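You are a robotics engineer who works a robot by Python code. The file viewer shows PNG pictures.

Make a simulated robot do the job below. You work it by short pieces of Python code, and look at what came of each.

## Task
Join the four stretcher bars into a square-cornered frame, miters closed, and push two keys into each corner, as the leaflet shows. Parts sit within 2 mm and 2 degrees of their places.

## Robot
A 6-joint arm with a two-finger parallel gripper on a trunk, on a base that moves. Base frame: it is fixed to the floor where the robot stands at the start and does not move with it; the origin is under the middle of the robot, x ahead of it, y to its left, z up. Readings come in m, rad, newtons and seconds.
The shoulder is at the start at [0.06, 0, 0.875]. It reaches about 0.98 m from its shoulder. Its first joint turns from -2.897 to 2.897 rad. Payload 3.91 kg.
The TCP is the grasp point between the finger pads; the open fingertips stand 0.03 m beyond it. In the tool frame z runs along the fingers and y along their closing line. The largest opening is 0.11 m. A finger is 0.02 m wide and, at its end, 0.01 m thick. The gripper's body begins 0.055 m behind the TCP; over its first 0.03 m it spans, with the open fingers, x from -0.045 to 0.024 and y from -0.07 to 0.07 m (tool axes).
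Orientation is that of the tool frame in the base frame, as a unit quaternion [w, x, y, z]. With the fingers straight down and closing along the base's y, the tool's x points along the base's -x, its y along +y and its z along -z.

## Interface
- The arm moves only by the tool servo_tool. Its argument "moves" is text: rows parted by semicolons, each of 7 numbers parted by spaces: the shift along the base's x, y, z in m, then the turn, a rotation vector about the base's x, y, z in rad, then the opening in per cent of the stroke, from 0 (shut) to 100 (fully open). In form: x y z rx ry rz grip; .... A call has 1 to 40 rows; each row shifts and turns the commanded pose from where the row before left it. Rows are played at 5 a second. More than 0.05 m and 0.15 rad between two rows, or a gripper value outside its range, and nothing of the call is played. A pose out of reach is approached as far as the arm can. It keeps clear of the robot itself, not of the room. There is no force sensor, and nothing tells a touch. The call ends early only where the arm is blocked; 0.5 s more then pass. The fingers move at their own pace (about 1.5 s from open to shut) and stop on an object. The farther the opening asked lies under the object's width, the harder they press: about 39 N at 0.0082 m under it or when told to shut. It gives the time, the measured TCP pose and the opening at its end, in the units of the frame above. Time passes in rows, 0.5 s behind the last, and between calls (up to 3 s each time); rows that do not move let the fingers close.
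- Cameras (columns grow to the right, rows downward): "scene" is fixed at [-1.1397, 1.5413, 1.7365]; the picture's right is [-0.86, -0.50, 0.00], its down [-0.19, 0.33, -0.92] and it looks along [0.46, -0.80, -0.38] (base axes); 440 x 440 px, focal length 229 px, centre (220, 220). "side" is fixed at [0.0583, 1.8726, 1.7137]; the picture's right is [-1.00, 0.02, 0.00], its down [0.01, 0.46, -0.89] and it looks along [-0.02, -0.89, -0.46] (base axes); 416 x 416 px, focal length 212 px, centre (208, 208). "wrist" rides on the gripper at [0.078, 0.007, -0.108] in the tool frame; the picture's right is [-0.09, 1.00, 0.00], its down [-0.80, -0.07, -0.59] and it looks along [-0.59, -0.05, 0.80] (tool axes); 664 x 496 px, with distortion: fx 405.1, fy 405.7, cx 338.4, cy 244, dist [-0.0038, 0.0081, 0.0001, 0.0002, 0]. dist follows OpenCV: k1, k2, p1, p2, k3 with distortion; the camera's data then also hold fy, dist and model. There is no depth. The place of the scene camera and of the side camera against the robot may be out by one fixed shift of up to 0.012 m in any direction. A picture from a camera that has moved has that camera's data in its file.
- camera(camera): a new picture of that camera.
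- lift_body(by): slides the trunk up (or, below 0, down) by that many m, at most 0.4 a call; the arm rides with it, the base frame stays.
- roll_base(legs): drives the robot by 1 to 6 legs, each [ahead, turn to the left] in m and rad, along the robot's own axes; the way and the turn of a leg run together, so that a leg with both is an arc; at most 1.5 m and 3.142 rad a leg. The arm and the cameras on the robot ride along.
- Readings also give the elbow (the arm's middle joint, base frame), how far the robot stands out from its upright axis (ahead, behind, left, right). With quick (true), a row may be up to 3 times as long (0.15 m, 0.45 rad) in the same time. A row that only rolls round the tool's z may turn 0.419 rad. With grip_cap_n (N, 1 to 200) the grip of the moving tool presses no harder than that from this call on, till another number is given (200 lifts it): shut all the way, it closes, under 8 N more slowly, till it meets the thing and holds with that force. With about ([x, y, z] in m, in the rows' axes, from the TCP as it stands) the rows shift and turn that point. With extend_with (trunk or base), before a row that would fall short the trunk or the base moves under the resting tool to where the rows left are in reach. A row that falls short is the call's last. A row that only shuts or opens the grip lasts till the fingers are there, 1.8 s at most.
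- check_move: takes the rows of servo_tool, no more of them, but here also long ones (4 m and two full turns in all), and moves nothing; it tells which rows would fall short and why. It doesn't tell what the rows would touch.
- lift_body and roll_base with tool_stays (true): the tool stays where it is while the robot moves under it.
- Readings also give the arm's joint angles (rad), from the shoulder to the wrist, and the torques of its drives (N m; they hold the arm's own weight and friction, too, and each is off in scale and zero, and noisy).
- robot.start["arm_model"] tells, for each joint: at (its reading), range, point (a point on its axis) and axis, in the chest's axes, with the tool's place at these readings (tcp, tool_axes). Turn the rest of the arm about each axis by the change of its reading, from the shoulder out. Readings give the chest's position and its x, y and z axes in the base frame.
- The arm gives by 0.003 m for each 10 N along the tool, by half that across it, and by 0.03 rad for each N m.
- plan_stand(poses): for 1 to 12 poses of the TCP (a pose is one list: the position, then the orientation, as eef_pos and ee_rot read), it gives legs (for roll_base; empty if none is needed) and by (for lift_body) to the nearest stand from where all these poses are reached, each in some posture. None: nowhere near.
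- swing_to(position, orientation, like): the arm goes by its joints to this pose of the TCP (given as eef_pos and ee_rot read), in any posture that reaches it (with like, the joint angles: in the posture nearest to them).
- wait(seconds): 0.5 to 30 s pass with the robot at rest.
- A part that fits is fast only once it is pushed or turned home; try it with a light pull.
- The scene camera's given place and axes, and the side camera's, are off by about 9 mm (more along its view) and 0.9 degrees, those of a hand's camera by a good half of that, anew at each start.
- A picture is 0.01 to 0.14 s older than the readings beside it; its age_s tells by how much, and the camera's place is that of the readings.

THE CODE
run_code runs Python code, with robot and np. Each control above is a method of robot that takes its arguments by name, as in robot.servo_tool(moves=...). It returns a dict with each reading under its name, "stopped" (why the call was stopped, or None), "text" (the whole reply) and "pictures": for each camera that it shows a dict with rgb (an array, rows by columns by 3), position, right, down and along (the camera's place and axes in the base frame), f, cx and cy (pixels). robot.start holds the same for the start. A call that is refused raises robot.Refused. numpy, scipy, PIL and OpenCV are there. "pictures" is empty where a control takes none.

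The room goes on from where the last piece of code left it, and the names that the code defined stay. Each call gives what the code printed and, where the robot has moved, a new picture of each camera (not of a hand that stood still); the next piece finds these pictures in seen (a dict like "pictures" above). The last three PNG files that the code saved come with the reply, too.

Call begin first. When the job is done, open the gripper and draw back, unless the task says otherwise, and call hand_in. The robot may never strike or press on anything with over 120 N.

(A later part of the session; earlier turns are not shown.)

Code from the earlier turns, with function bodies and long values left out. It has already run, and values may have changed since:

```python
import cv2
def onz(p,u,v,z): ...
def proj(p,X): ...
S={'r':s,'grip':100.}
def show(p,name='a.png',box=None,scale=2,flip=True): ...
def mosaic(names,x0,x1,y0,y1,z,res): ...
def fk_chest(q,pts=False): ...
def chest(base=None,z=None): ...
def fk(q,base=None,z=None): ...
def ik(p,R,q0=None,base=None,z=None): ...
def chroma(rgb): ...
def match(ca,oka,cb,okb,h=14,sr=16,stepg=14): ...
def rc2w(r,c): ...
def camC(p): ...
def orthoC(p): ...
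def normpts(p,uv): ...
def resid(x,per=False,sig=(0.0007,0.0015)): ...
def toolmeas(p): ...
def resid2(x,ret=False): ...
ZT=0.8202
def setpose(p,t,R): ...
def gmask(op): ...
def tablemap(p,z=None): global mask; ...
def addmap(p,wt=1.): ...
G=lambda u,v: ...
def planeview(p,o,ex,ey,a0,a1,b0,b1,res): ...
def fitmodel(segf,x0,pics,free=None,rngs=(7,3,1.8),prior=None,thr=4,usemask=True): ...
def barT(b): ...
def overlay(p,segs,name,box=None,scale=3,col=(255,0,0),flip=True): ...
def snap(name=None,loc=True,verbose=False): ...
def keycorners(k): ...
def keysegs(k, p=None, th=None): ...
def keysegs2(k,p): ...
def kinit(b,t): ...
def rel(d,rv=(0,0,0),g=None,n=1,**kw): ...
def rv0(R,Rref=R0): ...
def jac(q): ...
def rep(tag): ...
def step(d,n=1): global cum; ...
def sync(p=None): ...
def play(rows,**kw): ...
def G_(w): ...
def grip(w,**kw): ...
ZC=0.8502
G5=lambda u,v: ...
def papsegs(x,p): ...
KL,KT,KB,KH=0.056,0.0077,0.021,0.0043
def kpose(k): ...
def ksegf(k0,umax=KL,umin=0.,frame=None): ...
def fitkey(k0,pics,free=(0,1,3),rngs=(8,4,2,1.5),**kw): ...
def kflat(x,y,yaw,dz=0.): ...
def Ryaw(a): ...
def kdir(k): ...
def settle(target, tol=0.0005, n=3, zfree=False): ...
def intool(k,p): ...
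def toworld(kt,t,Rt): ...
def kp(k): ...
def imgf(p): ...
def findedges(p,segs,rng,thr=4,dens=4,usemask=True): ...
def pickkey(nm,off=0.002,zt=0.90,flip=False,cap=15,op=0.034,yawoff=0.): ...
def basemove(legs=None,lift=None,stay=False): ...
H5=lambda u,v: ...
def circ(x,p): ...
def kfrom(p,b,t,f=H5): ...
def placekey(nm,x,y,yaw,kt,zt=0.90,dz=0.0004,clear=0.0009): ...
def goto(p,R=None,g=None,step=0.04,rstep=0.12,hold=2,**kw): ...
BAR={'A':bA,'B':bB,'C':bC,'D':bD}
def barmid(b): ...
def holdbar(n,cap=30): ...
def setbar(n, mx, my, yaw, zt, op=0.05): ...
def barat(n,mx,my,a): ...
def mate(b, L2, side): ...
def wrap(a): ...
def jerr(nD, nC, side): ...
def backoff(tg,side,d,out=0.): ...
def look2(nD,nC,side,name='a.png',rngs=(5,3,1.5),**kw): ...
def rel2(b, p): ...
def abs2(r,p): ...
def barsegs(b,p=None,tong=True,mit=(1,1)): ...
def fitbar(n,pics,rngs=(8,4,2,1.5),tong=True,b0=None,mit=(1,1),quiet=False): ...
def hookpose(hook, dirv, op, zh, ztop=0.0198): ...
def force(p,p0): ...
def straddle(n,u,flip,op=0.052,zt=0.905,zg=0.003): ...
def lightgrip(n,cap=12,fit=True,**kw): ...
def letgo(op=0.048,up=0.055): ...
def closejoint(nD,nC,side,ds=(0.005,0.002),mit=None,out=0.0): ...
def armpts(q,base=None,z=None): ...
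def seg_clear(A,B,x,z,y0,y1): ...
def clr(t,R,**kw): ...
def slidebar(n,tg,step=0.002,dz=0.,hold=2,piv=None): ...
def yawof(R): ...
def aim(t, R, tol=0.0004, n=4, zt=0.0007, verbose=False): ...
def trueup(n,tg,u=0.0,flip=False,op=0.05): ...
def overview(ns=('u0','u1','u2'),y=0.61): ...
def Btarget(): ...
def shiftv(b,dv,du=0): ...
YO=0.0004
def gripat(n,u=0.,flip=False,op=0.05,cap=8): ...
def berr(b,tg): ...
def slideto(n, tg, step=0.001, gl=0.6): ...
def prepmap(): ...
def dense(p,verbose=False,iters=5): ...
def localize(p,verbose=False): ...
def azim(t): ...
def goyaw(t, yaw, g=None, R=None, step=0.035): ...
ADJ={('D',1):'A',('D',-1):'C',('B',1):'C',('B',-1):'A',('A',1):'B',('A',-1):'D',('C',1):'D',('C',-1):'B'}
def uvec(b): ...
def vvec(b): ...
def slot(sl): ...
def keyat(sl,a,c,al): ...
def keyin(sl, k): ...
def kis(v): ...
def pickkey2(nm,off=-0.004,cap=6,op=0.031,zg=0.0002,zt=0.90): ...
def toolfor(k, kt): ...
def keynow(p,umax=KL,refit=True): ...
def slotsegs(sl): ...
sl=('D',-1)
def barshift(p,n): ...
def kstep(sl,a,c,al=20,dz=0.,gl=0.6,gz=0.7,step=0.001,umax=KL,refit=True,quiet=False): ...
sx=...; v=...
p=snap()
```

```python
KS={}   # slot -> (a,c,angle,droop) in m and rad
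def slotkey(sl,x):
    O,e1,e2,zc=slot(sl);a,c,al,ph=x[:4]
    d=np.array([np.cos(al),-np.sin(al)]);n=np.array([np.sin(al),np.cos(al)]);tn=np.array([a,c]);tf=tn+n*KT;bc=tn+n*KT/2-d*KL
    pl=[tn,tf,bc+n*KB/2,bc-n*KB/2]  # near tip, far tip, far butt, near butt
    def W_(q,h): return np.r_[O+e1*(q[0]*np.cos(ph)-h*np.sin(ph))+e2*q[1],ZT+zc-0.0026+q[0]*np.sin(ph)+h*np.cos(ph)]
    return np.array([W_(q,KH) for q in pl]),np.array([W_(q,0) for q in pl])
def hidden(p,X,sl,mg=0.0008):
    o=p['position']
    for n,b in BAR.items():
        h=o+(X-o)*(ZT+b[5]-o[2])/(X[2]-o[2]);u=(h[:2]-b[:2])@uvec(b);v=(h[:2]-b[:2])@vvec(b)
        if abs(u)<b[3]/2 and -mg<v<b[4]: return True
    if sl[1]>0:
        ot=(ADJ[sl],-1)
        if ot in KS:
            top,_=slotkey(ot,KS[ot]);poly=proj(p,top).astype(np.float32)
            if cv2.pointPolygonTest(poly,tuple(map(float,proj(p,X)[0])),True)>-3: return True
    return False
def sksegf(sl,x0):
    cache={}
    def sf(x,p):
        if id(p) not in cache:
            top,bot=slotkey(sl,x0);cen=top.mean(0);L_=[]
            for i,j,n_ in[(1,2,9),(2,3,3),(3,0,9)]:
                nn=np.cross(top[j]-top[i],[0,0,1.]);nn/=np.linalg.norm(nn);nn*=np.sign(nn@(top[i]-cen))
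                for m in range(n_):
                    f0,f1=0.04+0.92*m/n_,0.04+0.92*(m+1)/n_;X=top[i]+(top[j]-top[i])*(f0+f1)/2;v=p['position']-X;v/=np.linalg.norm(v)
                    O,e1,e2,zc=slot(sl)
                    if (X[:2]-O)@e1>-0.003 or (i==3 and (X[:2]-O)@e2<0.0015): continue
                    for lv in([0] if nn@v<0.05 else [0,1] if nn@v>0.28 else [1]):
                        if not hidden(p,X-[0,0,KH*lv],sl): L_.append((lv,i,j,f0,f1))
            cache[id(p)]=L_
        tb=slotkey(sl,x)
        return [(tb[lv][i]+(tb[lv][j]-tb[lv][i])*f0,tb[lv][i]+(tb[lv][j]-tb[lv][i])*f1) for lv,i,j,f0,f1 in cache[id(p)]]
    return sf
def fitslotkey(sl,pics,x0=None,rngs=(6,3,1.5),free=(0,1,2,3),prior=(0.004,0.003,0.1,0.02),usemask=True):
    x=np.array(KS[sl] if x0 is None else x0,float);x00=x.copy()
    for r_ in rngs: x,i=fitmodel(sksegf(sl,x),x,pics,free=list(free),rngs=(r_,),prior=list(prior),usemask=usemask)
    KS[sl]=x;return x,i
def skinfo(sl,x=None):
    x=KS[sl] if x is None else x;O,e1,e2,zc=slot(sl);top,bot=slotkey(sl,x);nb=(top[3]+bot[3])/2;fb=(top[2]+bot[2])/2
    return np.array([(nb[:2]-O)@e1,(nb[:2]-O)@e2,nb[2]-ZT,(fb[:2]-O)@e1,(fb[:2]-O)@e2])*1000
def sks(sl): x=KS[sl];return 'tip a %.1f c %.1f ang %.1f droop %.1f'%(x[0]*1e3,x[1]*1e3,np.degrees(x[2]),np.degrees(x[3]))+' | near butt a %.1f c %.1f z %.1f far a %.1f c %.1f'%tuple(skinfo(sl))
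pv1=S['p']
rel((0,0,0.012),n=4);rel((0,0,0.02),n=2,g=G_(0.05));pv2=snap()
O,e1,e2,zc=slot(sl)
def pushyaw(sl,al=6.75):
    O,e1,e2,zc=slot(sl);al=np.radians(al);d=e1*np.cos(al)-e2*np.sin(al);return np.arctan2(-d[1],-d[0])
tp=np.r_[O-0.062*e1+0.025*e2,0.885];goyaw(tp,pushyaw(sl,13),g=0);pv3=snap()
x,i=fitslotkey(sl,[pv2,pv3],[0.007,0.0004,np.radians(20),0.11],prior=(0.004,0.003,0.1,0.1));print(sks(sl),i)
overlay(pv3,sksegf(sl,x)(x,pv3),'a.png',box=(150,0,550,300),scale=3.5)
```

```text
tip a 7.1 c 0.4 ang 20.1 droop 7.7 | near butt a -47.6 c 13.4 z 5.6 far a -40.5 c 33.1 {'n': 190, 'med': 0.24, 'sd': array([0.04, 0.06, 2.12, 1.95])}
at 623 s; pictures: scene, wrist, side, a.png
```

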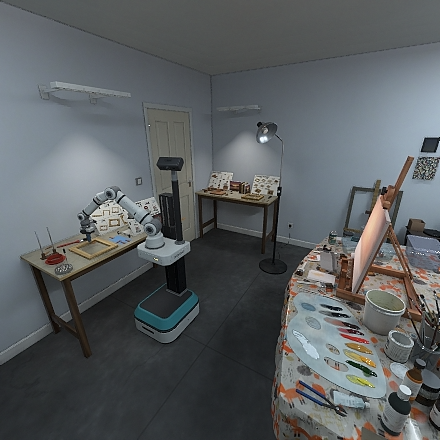

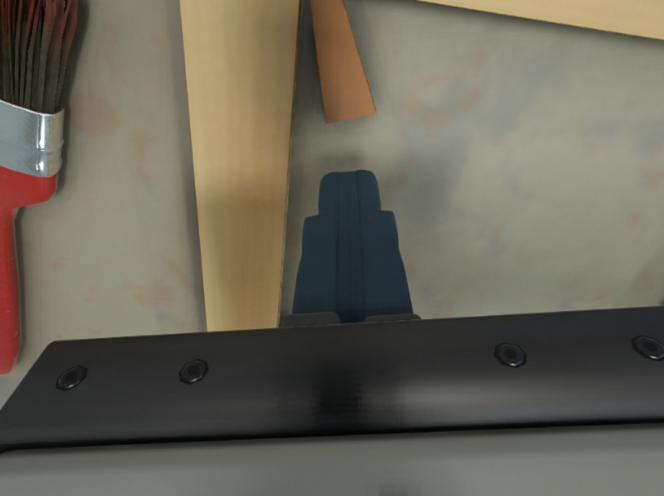

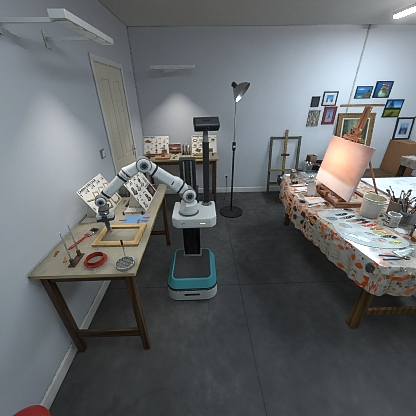

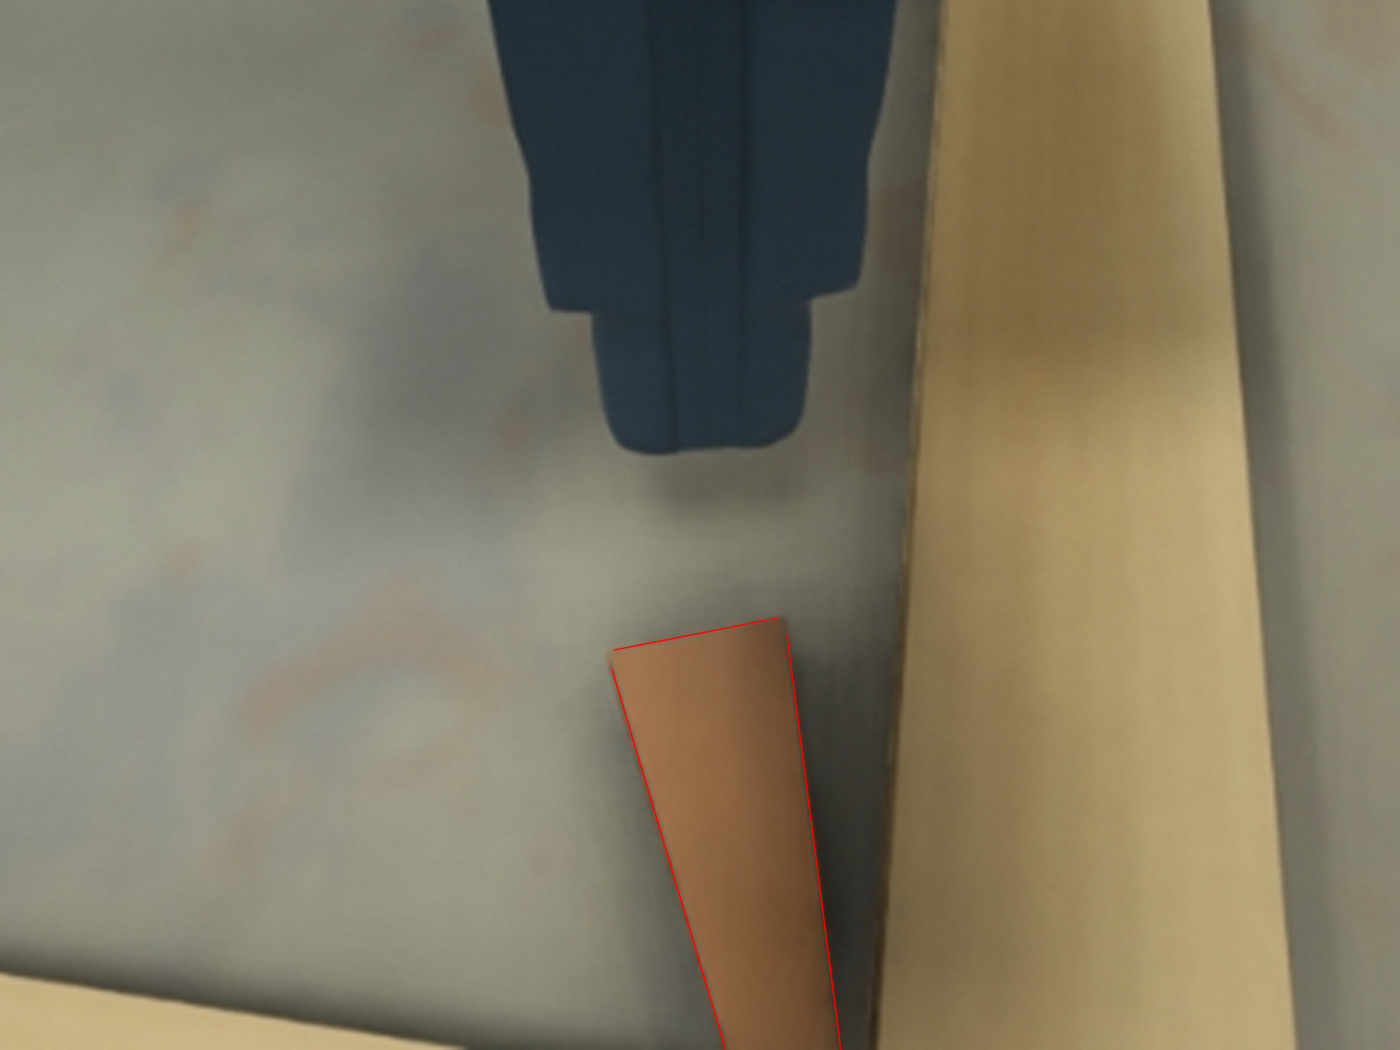

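```python
def pushpose(sl,x,ztip,gap=0.,side=0.002,al=None):
    top,bot=slotkey(sl,x);bc=(top[2]+top[3]+bot[2]+bot[3])/4;O,e1,e2,zc=slot(sl);al=x[2] if al is None else al
    d=np.r_[e1*np.cos(al)-e2*np.sin(al),0];n=np.r_[e1*np.sin(al)+e2*np.cos(al),0];R=Ryaw(np.arctan2(-d[1],-d[0]))
    t=bc-d*(0.010+gap)+n*side-R[:,1]*YO;t[2]=ZC-0.0003+ztip
    return t,R
def dr(a,al): return np.arctan(0.00125/(a+KT*np.sin(al)))
def stt(a,c,al): return np.array([a/1e3,c/1e3,np.radians(al),dr(a/1e3,np.radians(al))])
def meas(sl,x0=None,name=None,rngs=(7,3,1.5)):
    p=snap();x0=np.array(KS[sl] if x0 is None else x0);
    x,i=fitslotkey(sl,[p],x0,rngs=rngs,free=(0,1,2),usemask=False);x[3]=min(dr(x[0],x[2]),0.10 if sl[1]>0 else 1);x,i=fitslotkey(sl,[p],x,rngs=(1.5,),free=(0,1,2),usemask=False)
    O,e1,e2,zc=slot(sl)
    print(sks(sl),'|',i['n'],i['med'],'| X %.2f Y %.2f | tcp a %.1f c %.1f ztip %.1f'%(barshift(p,sl[0]),barshift(p,ADJ[sl]),(p['t'][:2]-O)@e1*1e3,(p['t'][:2]-O)@e2*1e3,(p['t'][2]-ZC+0.0003)*1e3))
    if name: overlay(p,sksegf(sl,x)(x,p),name,box=(200,0,500,220),scale=4.5)
    return p
def truemove(t,R,step=0.001,gain=1.):
    p=S['p'];d=(np.array(t)-p['t'])*gain;a=wrap(yawof(R)-yawof(p['Rt']));n=max(1,int(np.ceil(np.linalg.norm(d)/step)))
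    if abs(a)<0.003: a=0
    m=min(n,max(1,int(abs(a)/0.003)))
    play([list(d/n)+[0,0,a/m if i<m else 0,S['grip']] for i in range(n)]+[[0]*6+[S['grip']]])
x=KS[sl].copy();t,R=pushpose(sl,x,0.002,gap=0.004)
p=snap();bb=S['cp']-p['t'];goto(t+bb+[0,0,0.022],R);goto(t+bb+[0,0,0.001],step=0.006);p=aim(t,R,tol=0.0007,zt=0.0008,n=3)
t,R=pushpose(sl,x,0.002,gap=0.001);truemove(t,R);meas(sl,name='a.png')
x1=stt(10,0.5,15);t,R=pushpose(sl,x1,0.0039);truemove(t,R);meas(sl,x1,name='b.png')
```

```text
tip a 7.2 c 0.4 ang 20.6 droop 7.3 | near butt a -47.5 c 13.8 z 6.0 far a -40.1 c 33.5 | 90 0.19 | X 0.53 Y -0.18 | tcp a -54.4 c 28.3 ztip 2.3
tip a 10.6 c 0.3 ang 18.5 droop 5.5 | near butt a -44.6 c 11.7 z 7.8 far a -37.9 c 31.7 | 73 0.25 | X nan Y -0.17 | tcp a -51.8 c 23.5 ztip 2.5
at 629 s; pictures: scene, wrist, side, a.png, b.png
```

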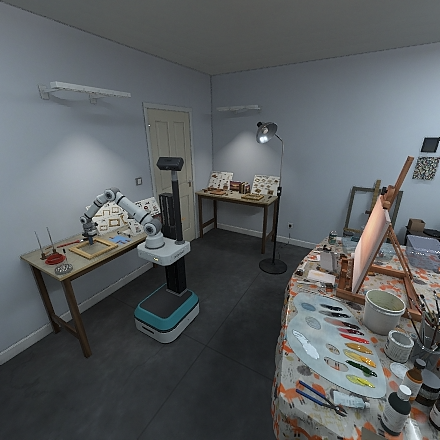

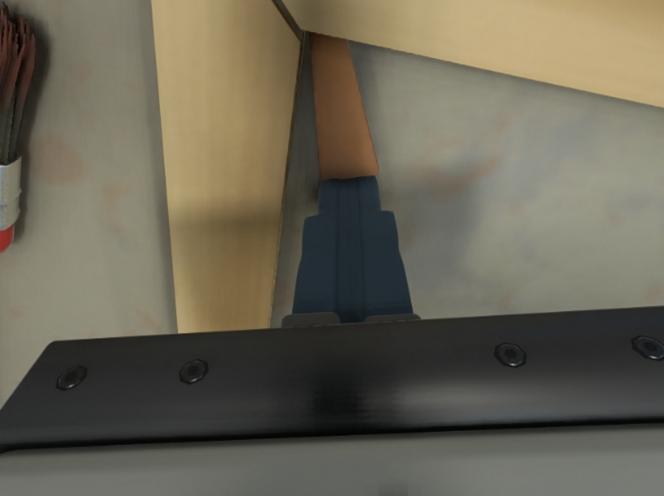

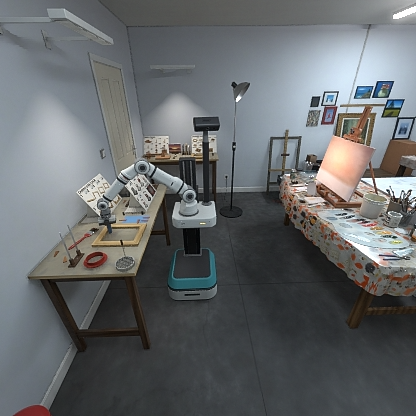

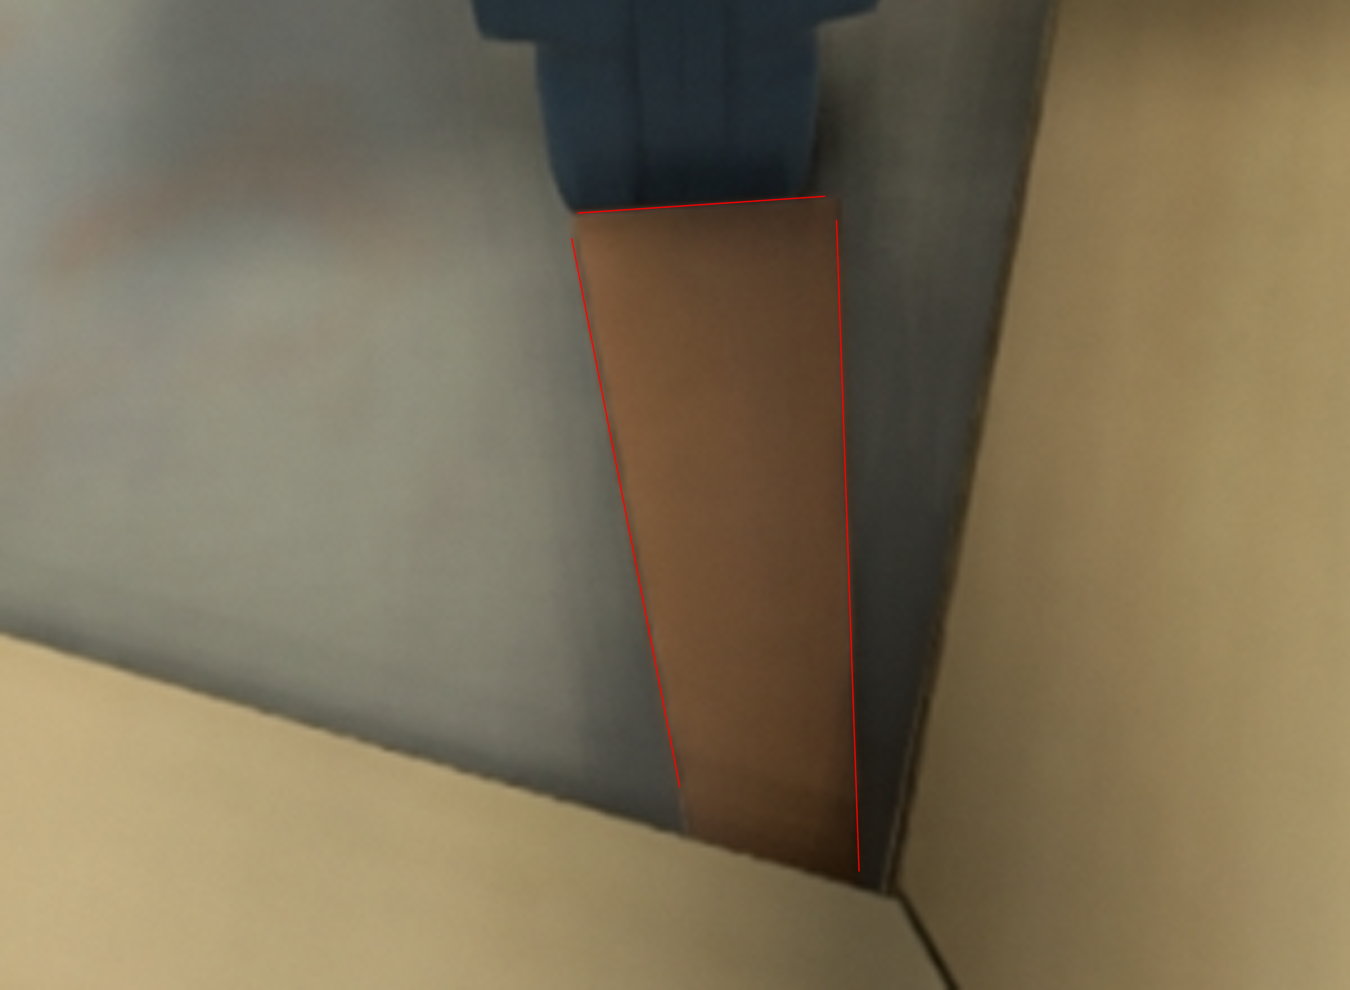

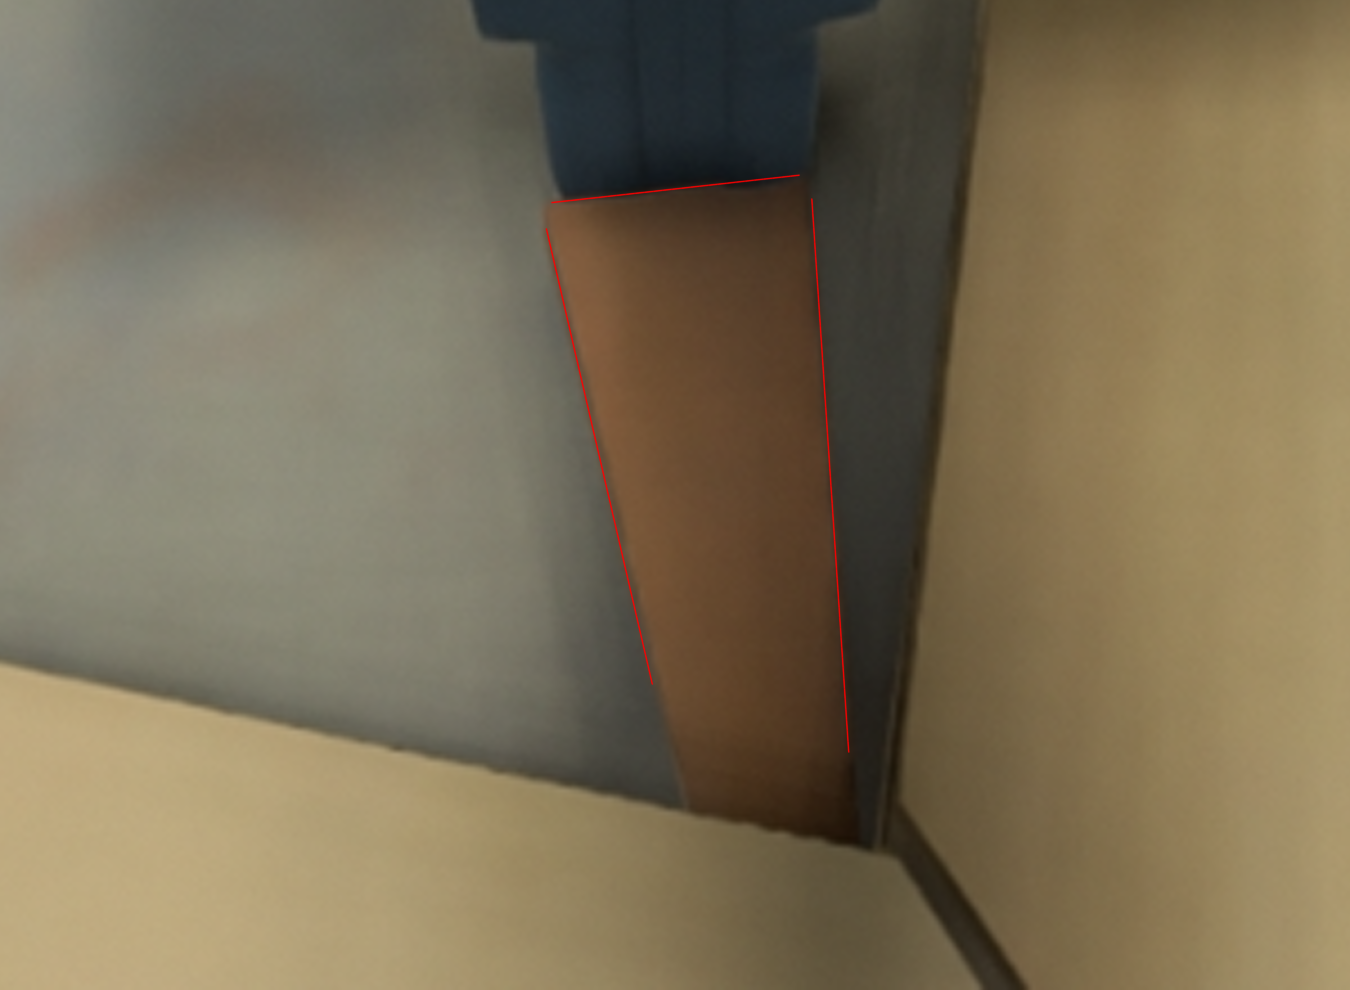

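```python
def refit_local(p,n,rngs=(14,6,2.5,1.5),piv=None):
    # refit one bar from a close view: it turns about a point near its far end
    b0=BAR[n].copy();d=barshift_w(p,n)
    return d
def barshift(p,n,r0=16):
    b=BAR[n];out=0.
    for rng in(r0,4,2):
        bb=shiftv(b,out);sg=barsegs(bb,None,False,(0,0));E=findedges(p,sg,rng,thr=7)
        if len(E)<6: return np.nan
        W_=np.array([onz(p,e[2],e[3],ZT+b[5]) for e in E]);v=(W_[:,:2]-bb[:2])@vvec(b)-np.where(E[:,0]<4,0,b[4]);out+=np.median(v)
    return out*1000
O,e1,e2,zc=slot(sl)
rel(np.r_[-0.003*e1,0],n=2);rel((0,0,0.03),n=3);goto(S['cp']+np.r_[0.02*e1+0.03*e2,0.03]);p=snap()
Dold=BAR['D'].copy();d=barshift(p,'D');print(d)
b0=shiftv(Dold,d/1000);b0[2]-=0.01
b,i=fitmodel(lambda b,p:barsegs(b,p,False,(1,0)),b0,[p],free=[0,1,2],rngs=(8,4,2,1.5));print(b,Dold,i);BAR['D']=b
overlay(p,barsegs(b,None,False,(1,0)),'a.png',scale=2.2)
x,i=fitslotkey(sl,[p],stt(7.5,0.3,18.5),free=(0,1,2));print(sks(sl),i)
```

```text
2.0380697662246865
[0.6584 0.5194 3.1248 0.304  0.038  0.0198] [0.6575 0.5212 3.1364 0.304  0.038  0.0198] {'n': 127, 'med': 0.06, 'sd': array([0.08, 0.02, 0.29])}
tip a 6.8 c 0.1 ang 19.0 droop 7.2 | near butt a -48.2 c 12.1 z 6.0 far a -41.4 c 31.9 {'n': 71, 'med': 0.12, 'sd': array([0.07, 0.08, 2.34])}
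at 632 s; pictures: scene, wrist, side, a.png
```

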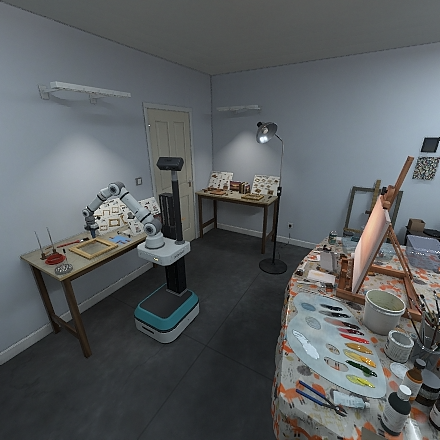

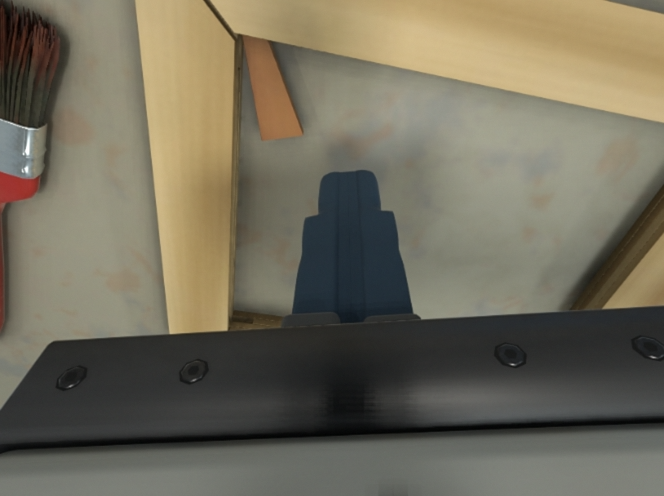

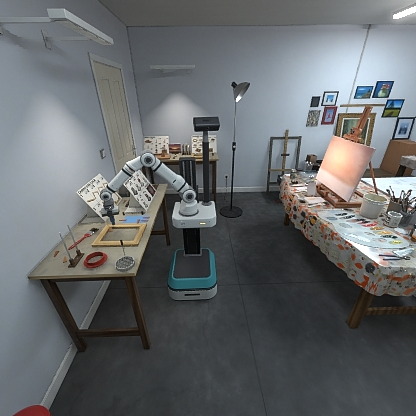

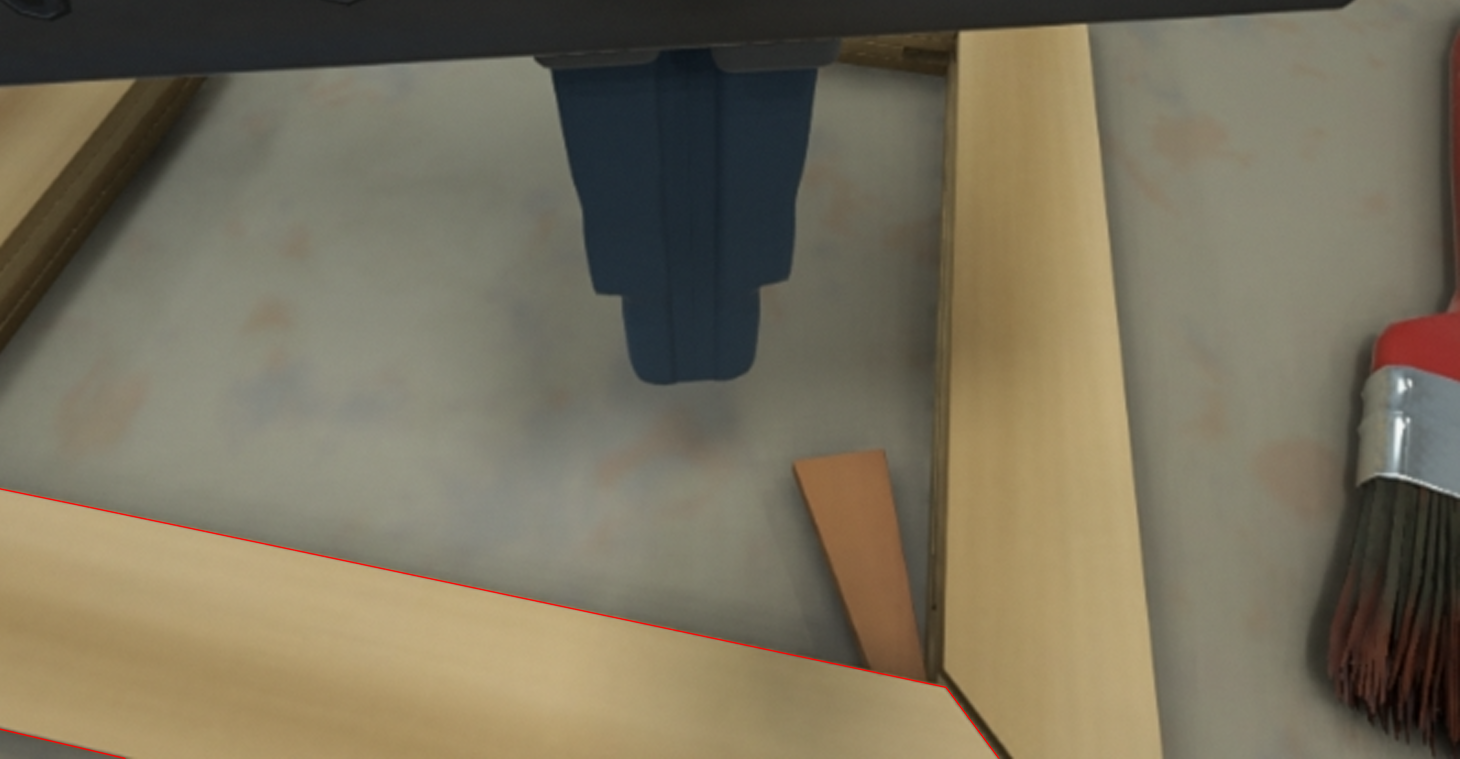

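```python
def prepush(sl,ztip=0.001,gap=0.0012,high=False):
    x=KS[sl].copy();t,R=pushpose(sl,x,ztip,gap=gap+0.0025)
    if high:
        goto([t[0],t[1],ZC+0.026],R);p=snap();bb=S['cp']-p['t'];goto(t+bb+[0,0,0.001],step=0.006)
    else:
        p=S['p'];d=t-p['t'];rel([d[0],d[1],0],n=2);snap();truemove(t,R,step=0.003)
    p=aim(t,R,tol=0.0009,zt=0.0007,n=3)
    t,R=pushpose(sl,x,ztip,gap=gap);truemove(t,R,gain=0.9)
prepush(sl,high=True);meas(sl)
x1=stt(9.8,0.3,15);t,R=pushpose(sl,x1,0.006);truemove(t,R);meas(sl,x1,name='b.png')
```

```text
tip a 6.5 c 0.2 ang 19.3 droop 7.7 | near butt a -48.4 c 12.4 z 5.5 far a -41.6 c 32.2 | 90 0.21 | X -0.06 Y -0.15 | tcp a -55.3 c 27.0 ztip 1.4
tip a 10.1 c -0.2 ang 17.7 droop 5.8 | near butt a -45.3 c 10.5 z 7.5 far a -38.9 c 30.5 | 84 0.25 | X 2.03 Y -0.12 | tcp a -52.0 c 23.4 ztip 6.5
at 638 s; pictures: scene, wrist, side, b.png
```

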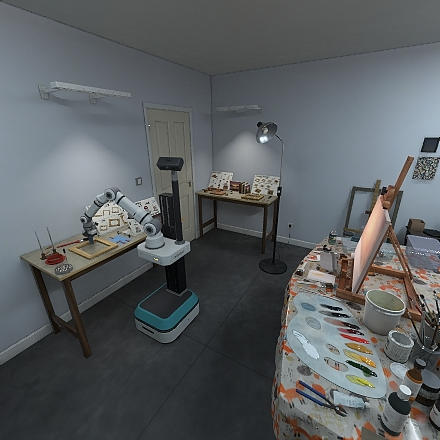

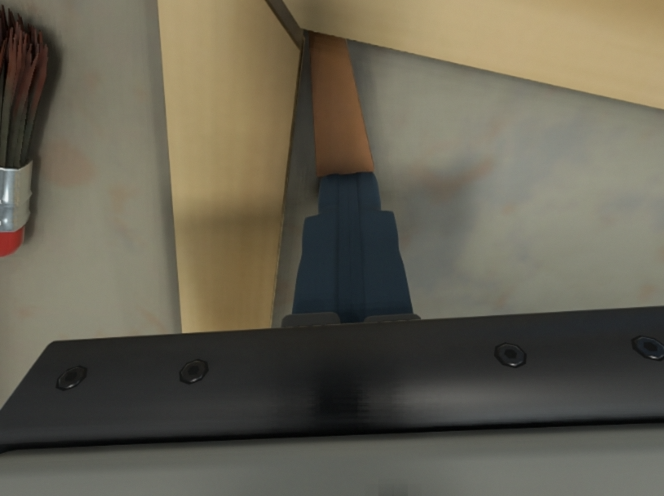

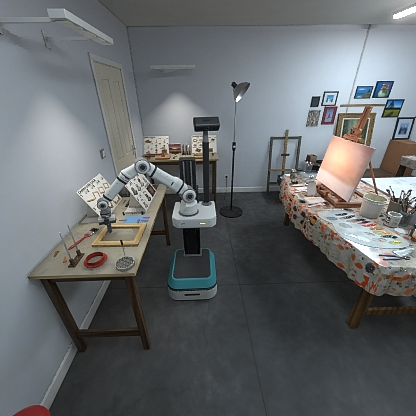

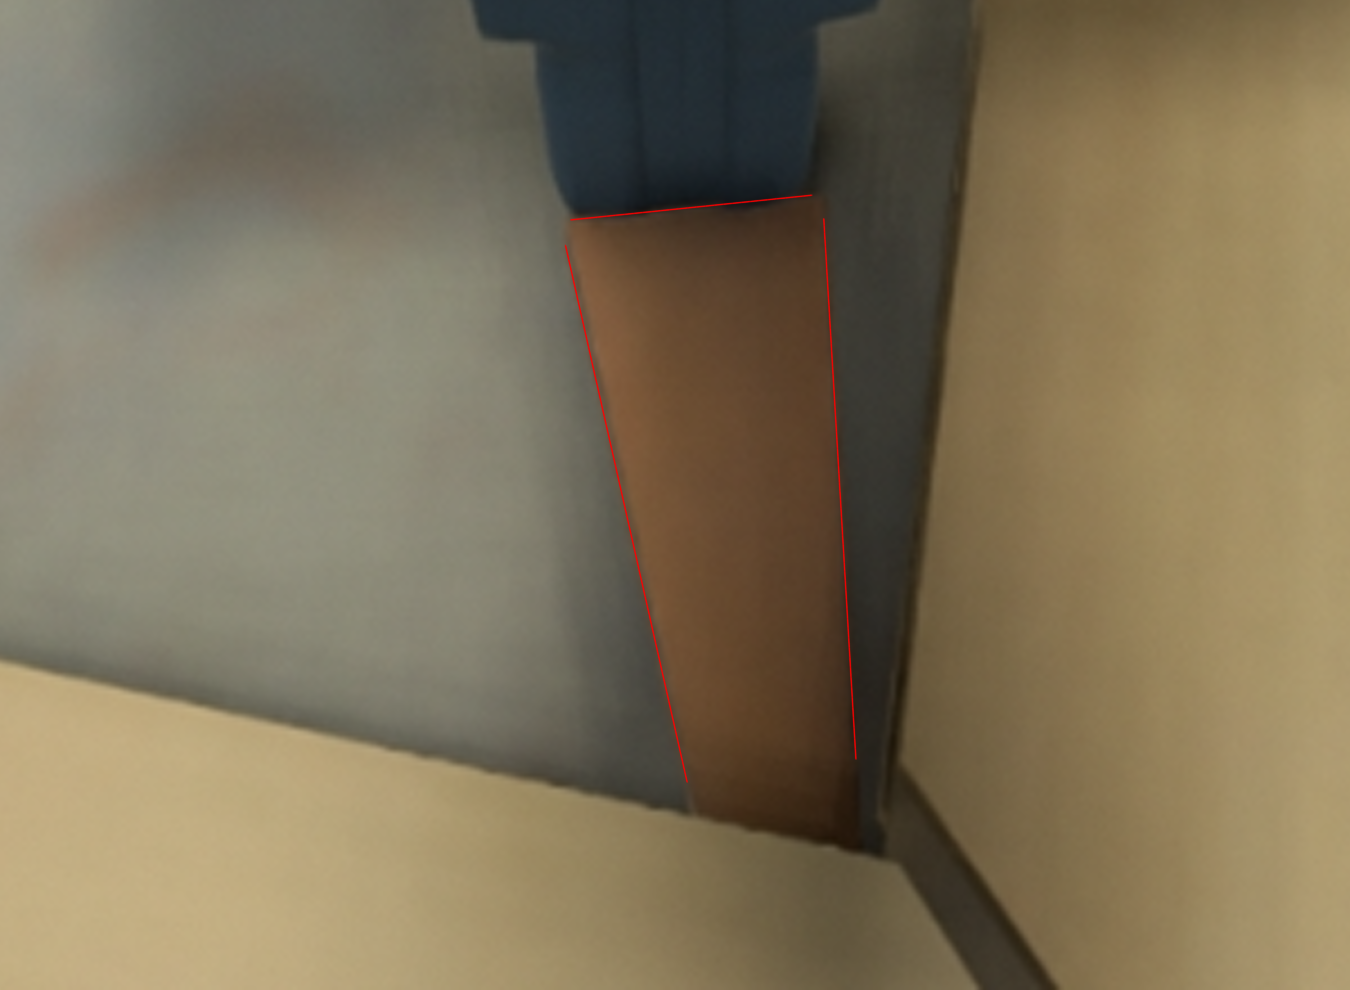

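```python
def cornerlook(sl,name='a.png',fitX=True,fitY=False,mitX=True):
    O,e1,e2,zc=slot(sl);goto([S['cp'][0],S['cp'][1],max(S['cp'][2],0.885)],step=0.012,hold=0)
    goyaw(np.r_[O-0.03*e1+0.04*e2,0.915],pushyaw(sl,15));p=snap()
    for n,f in((sl[0],fitX),(ADJ[sl],fitY)):
        if not f: continue
        d=barshift(p,n);side=sl[1] if n==sl[0] else -sl[1];m=(int(side<0 and mitX),int(side>0 and mitX))
        b,i=fitmodel(lambda b,p:barsegs(b,p,False,m),shiftv(BAR[n],d/1000),[p],free=[0,1,2],rngs=(6,3,1.5),prior=[0.003,0.003,0.02,1,1,1]);print(n,berr(b,BAR[n]),b[:3],i);BAR[n]=b
    if name: overlay(p,barsegs(BAR[sl[0]],None,False)+barsegs(BAR[ADJ[sl]],None,False),name,scale=2.2)
    return p
rel(np.r_[-0.003*e1,0],n=2);p=cornerlook(sl,None)
x,i=fitslotkey(sl,[p],stt(7.5,0.0,17.7),free=(0,1,2));print(sks(sl),i)
prepush(sl,high=True,gap=0.0008);meas(sl)
x=KS[sl];x1=stt(x[0]*1e3+2.5,0.3,9);t,R=pushpose(sl,x1,0.0035,side=0.002);truemove(t,R,step=0.0012);meas(sl,x1,name='b.png',rngs=(12,6,3,1.5))
```

```text
D [-0.05  1.38 -0.58] [0.6585 0.5181 3.1146] {'n': 139, 'med': 0.08, 'sd': array([0.07, 0.02, 0.35])}
tip a 7.2 c 0.1 ang 17.2 droop 7.2 | near butt a -48.1 c 10.3 z 6.0 far a -42.0 c 30.4 {'n': 73, 'med': 0.06, 'sd': array([0.07, 0.08, 2.16])}
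tip a 6.9 c 0.1 ang 17.6 droop 7.6 | near butt a -48.4 c 10.7 z 5.6 far a -42.1 c 30.7 | 90 0.21 | X -0.01 Y -0.15 | tcp a -55.1 c 25.3 ztip 1.3
tip a 10.1 c -0.0 ang 14.0 droop 6.1 | near butt a -45.8 c 7.1 z 7.2 far a -40.8 c 27.5 | 76 0.35 | X 1.58 Y -0.02 | tcp a -55.0 c 15.3 ztip 3.2
at 647 s; pictures: scene, wrist, side, b.png
```

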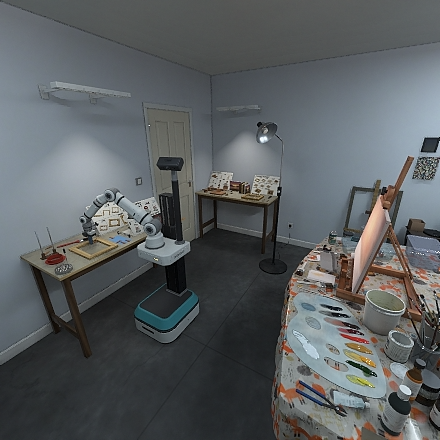

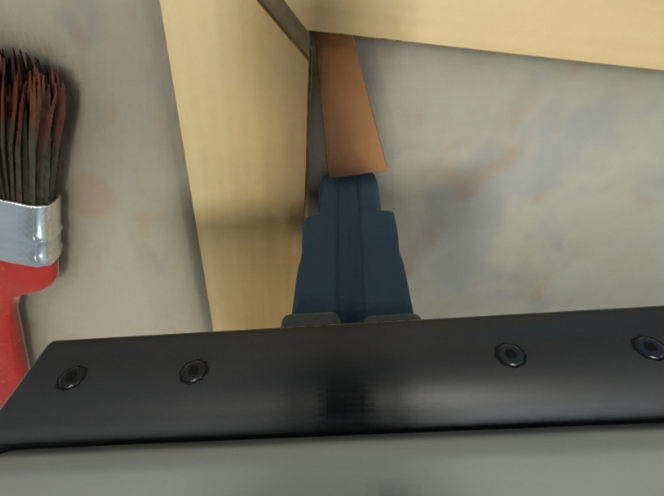

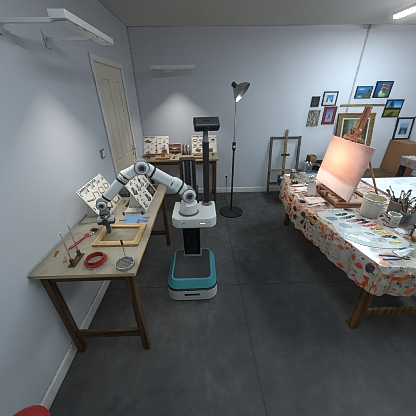

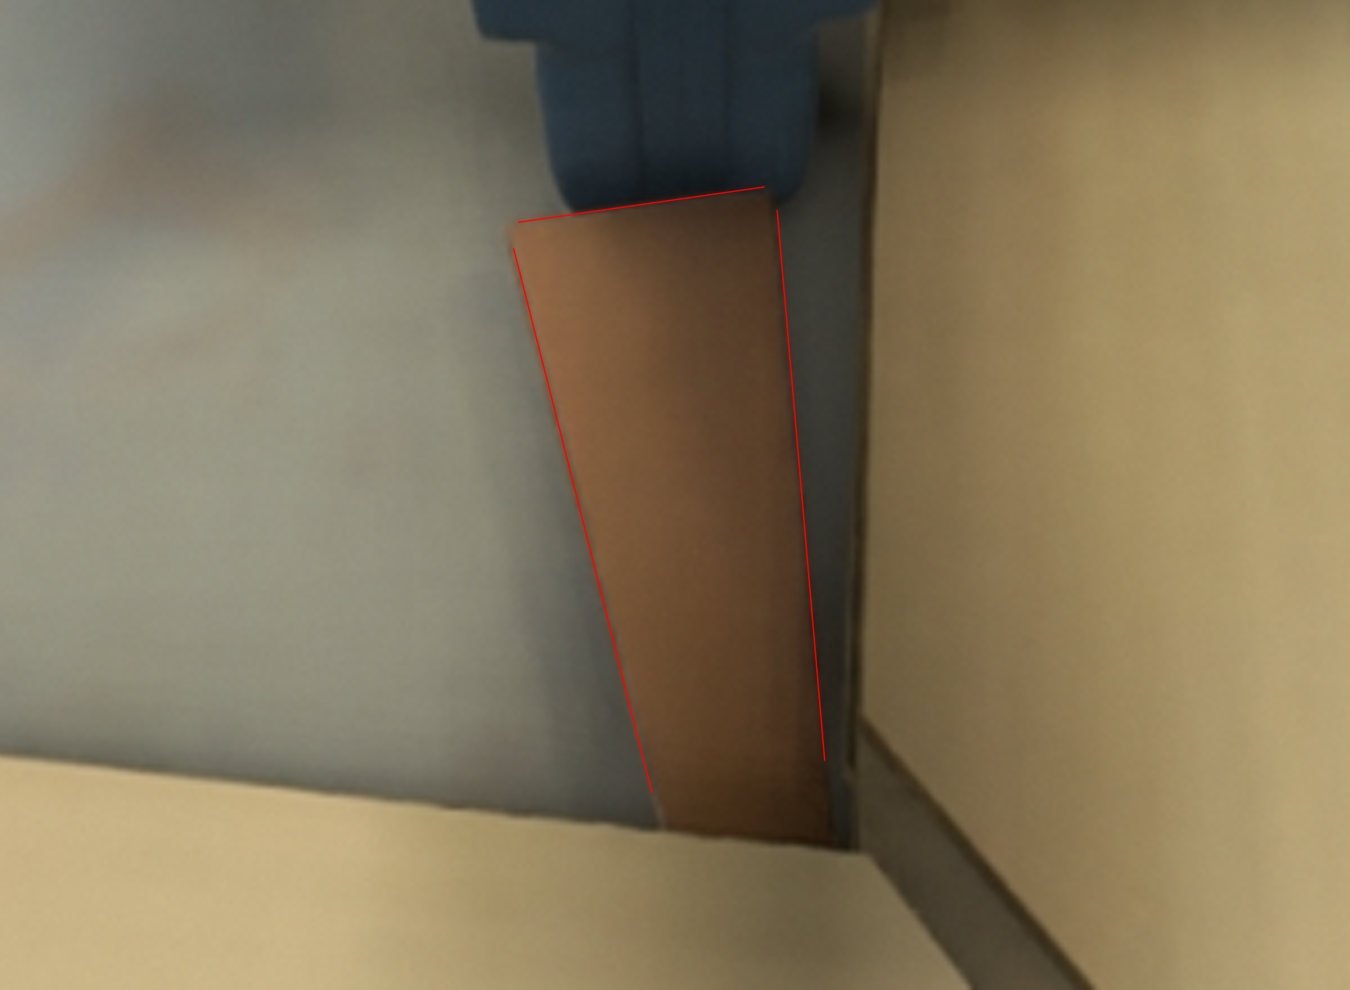

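```python
def sl2w(sl,a,c,ztip):
    O,e1,e2,zc=slot(sl);return np.r_[O+a*e1/1e3+c*e2/1e3,ZC-0.0003+ztip/1e3]
def swing(sl,cend=22.3,ztip=1.2,fwd=1.0,name=None):
    R=Ryaw(pushyaw(sl,0));inf=skinfo(sl);yo=-R[:,1]*YO
    a0=inf[3]-2;t=sl2w(sl,a0,inf[4]+10+3.5,ztip)+yo
    goto([S['cp'][0],S['cp'][1],max(S['cp'][2],ZC+0.024)],step=0.012,hold=0);goyaw([t[0],t[1],ZC+0.024],yawof(R));p=snap();bb=S['cp']-p['t']
    goto(t+bb+[0,0,0.001],step=0.006);p=aim(t,R,tol=0.001,zt=0.0006,n=3)
    x=KS[sl].copy()
    for ce,fw in((cend+2.5,fwd*0.7),(cend,fwd)):
        if skinfo(sl)[4]<ce+0.4: continue
        truemove(sl2w(sl,a0+fw,ce+10,ztip)+yo,R,step=0.0015)
        x1=x.copy();x1[2]=np.radians(6.75)+(ce-21.3)/56;x1[0]+=0.002;meas(sl,x1,rngs=(10,5,2.5,1.5),name=name)
rel(np.r_[-0.003*e1,0],n=2);p=cornerlook(sl,None)
x,i=fitslotkey(sl,[p],stt(8.3,0.0,14),free=(0,1,2));print(sks(sl),i)
swing(sl,name='b.png')
```

```text
D [-0.23  1.11 -0.48] [0.6587 0.5169 3.1063] {'n': 139, 'med': 0.09, 'sd': array([0.07, 0.02, 0.36])}
tip a 7.6 c -0.1 ang 14.6 droop 7.0 | near butt a -48.2 c 7.6 z 6.1 far a -42.9 c 27.9 {'n': 64, 'med': 0.12, 'sd': array([0.07, 0.1 , 2.82])}
tip a 7.7 c -0.4 ang 11.6 droop 7.5 | near butt a -48.3 c 4.4 z 5.7 far a -44.1 c 25.0 | 73 0.2 | X 0.13 Y 0.18 | tcp a -43.9 c 34.2 ztip 2.8
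tip a 7.5 c -1.4 ang 8.8 droop 7.8 | near butt a -48.7 c 0.6 z 5.4 far a -45.5 c 21.3 | 48 0.13 | X 0.13 Y 0.14 | tcp a -43.7 c 32.0 ztip 0.9
at 655 s; pictures: scene, wrist, side, b.png
```

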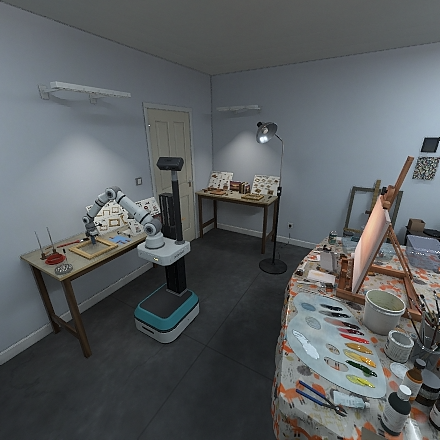

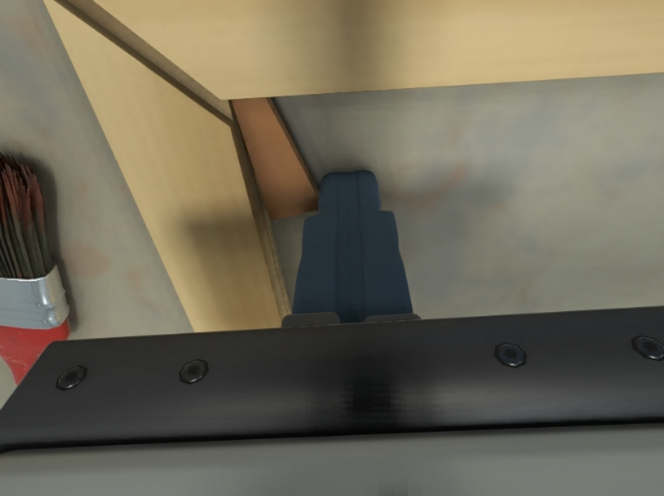

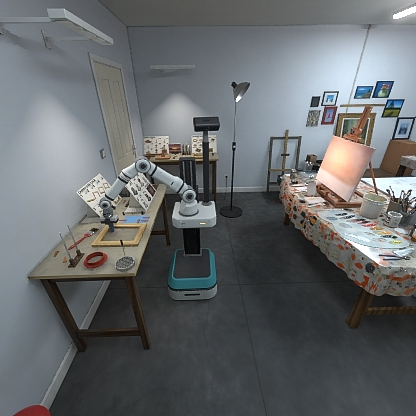

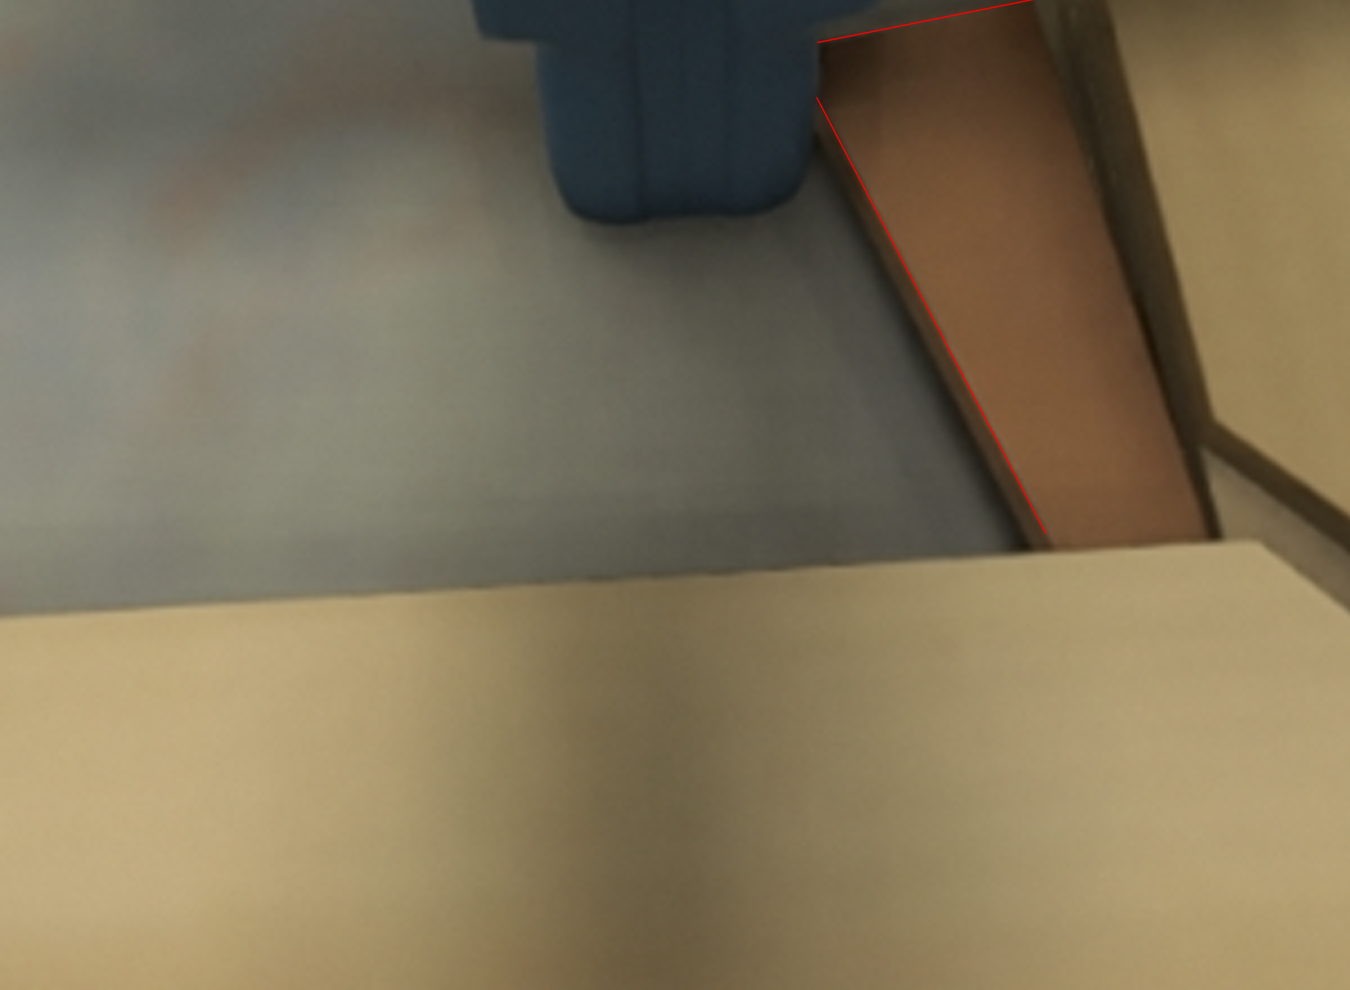

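```python
import inspect
names=['snap','goto','goyaw','rel','grip','aim','truemove','basemove','slot','keyat','keyin','kis','toolfor','keynow','kstep','slotkey','fitslotkey','skinfo','stt','pushyaw','pushpose','prepush','meas','swing','sl2w','pickkey2','hookpose','gripat','slideto','barshift','cornerlook','overview','fitbar']
names=['snap','goto','goyaw','rel','grip','aim','truemove','basemove','slot','keyat','keyin','kis','toolfor','keynow','kstep','dr','sksegf','sks']
names=['show','overlay','force','slidebar','trueup','letgo','mate','jerr','berr','shiftv','pickkey','placekey','fitkey','kflat','kfrom','fitmodel','barsegs']
sl=('D',-1)
p=meas(sl,name='a.png')
from PIL import Image
Image.fromarray(p['rgb']).resize((1328,992),Image.LANCZOS).save('b.png')
```

```text
tip a 7.2 c -1.3 ang 8.7 droop 8.2 | near butt a -48.9 c 0.6 z 5.0 far a -45.8 c 21.3 | 50 0.13 | X 0.13 Y 0.14 | tcp a -43.7 c 32.1 ztip 0.9
at 655 s; pictures: a.png, b.png
```

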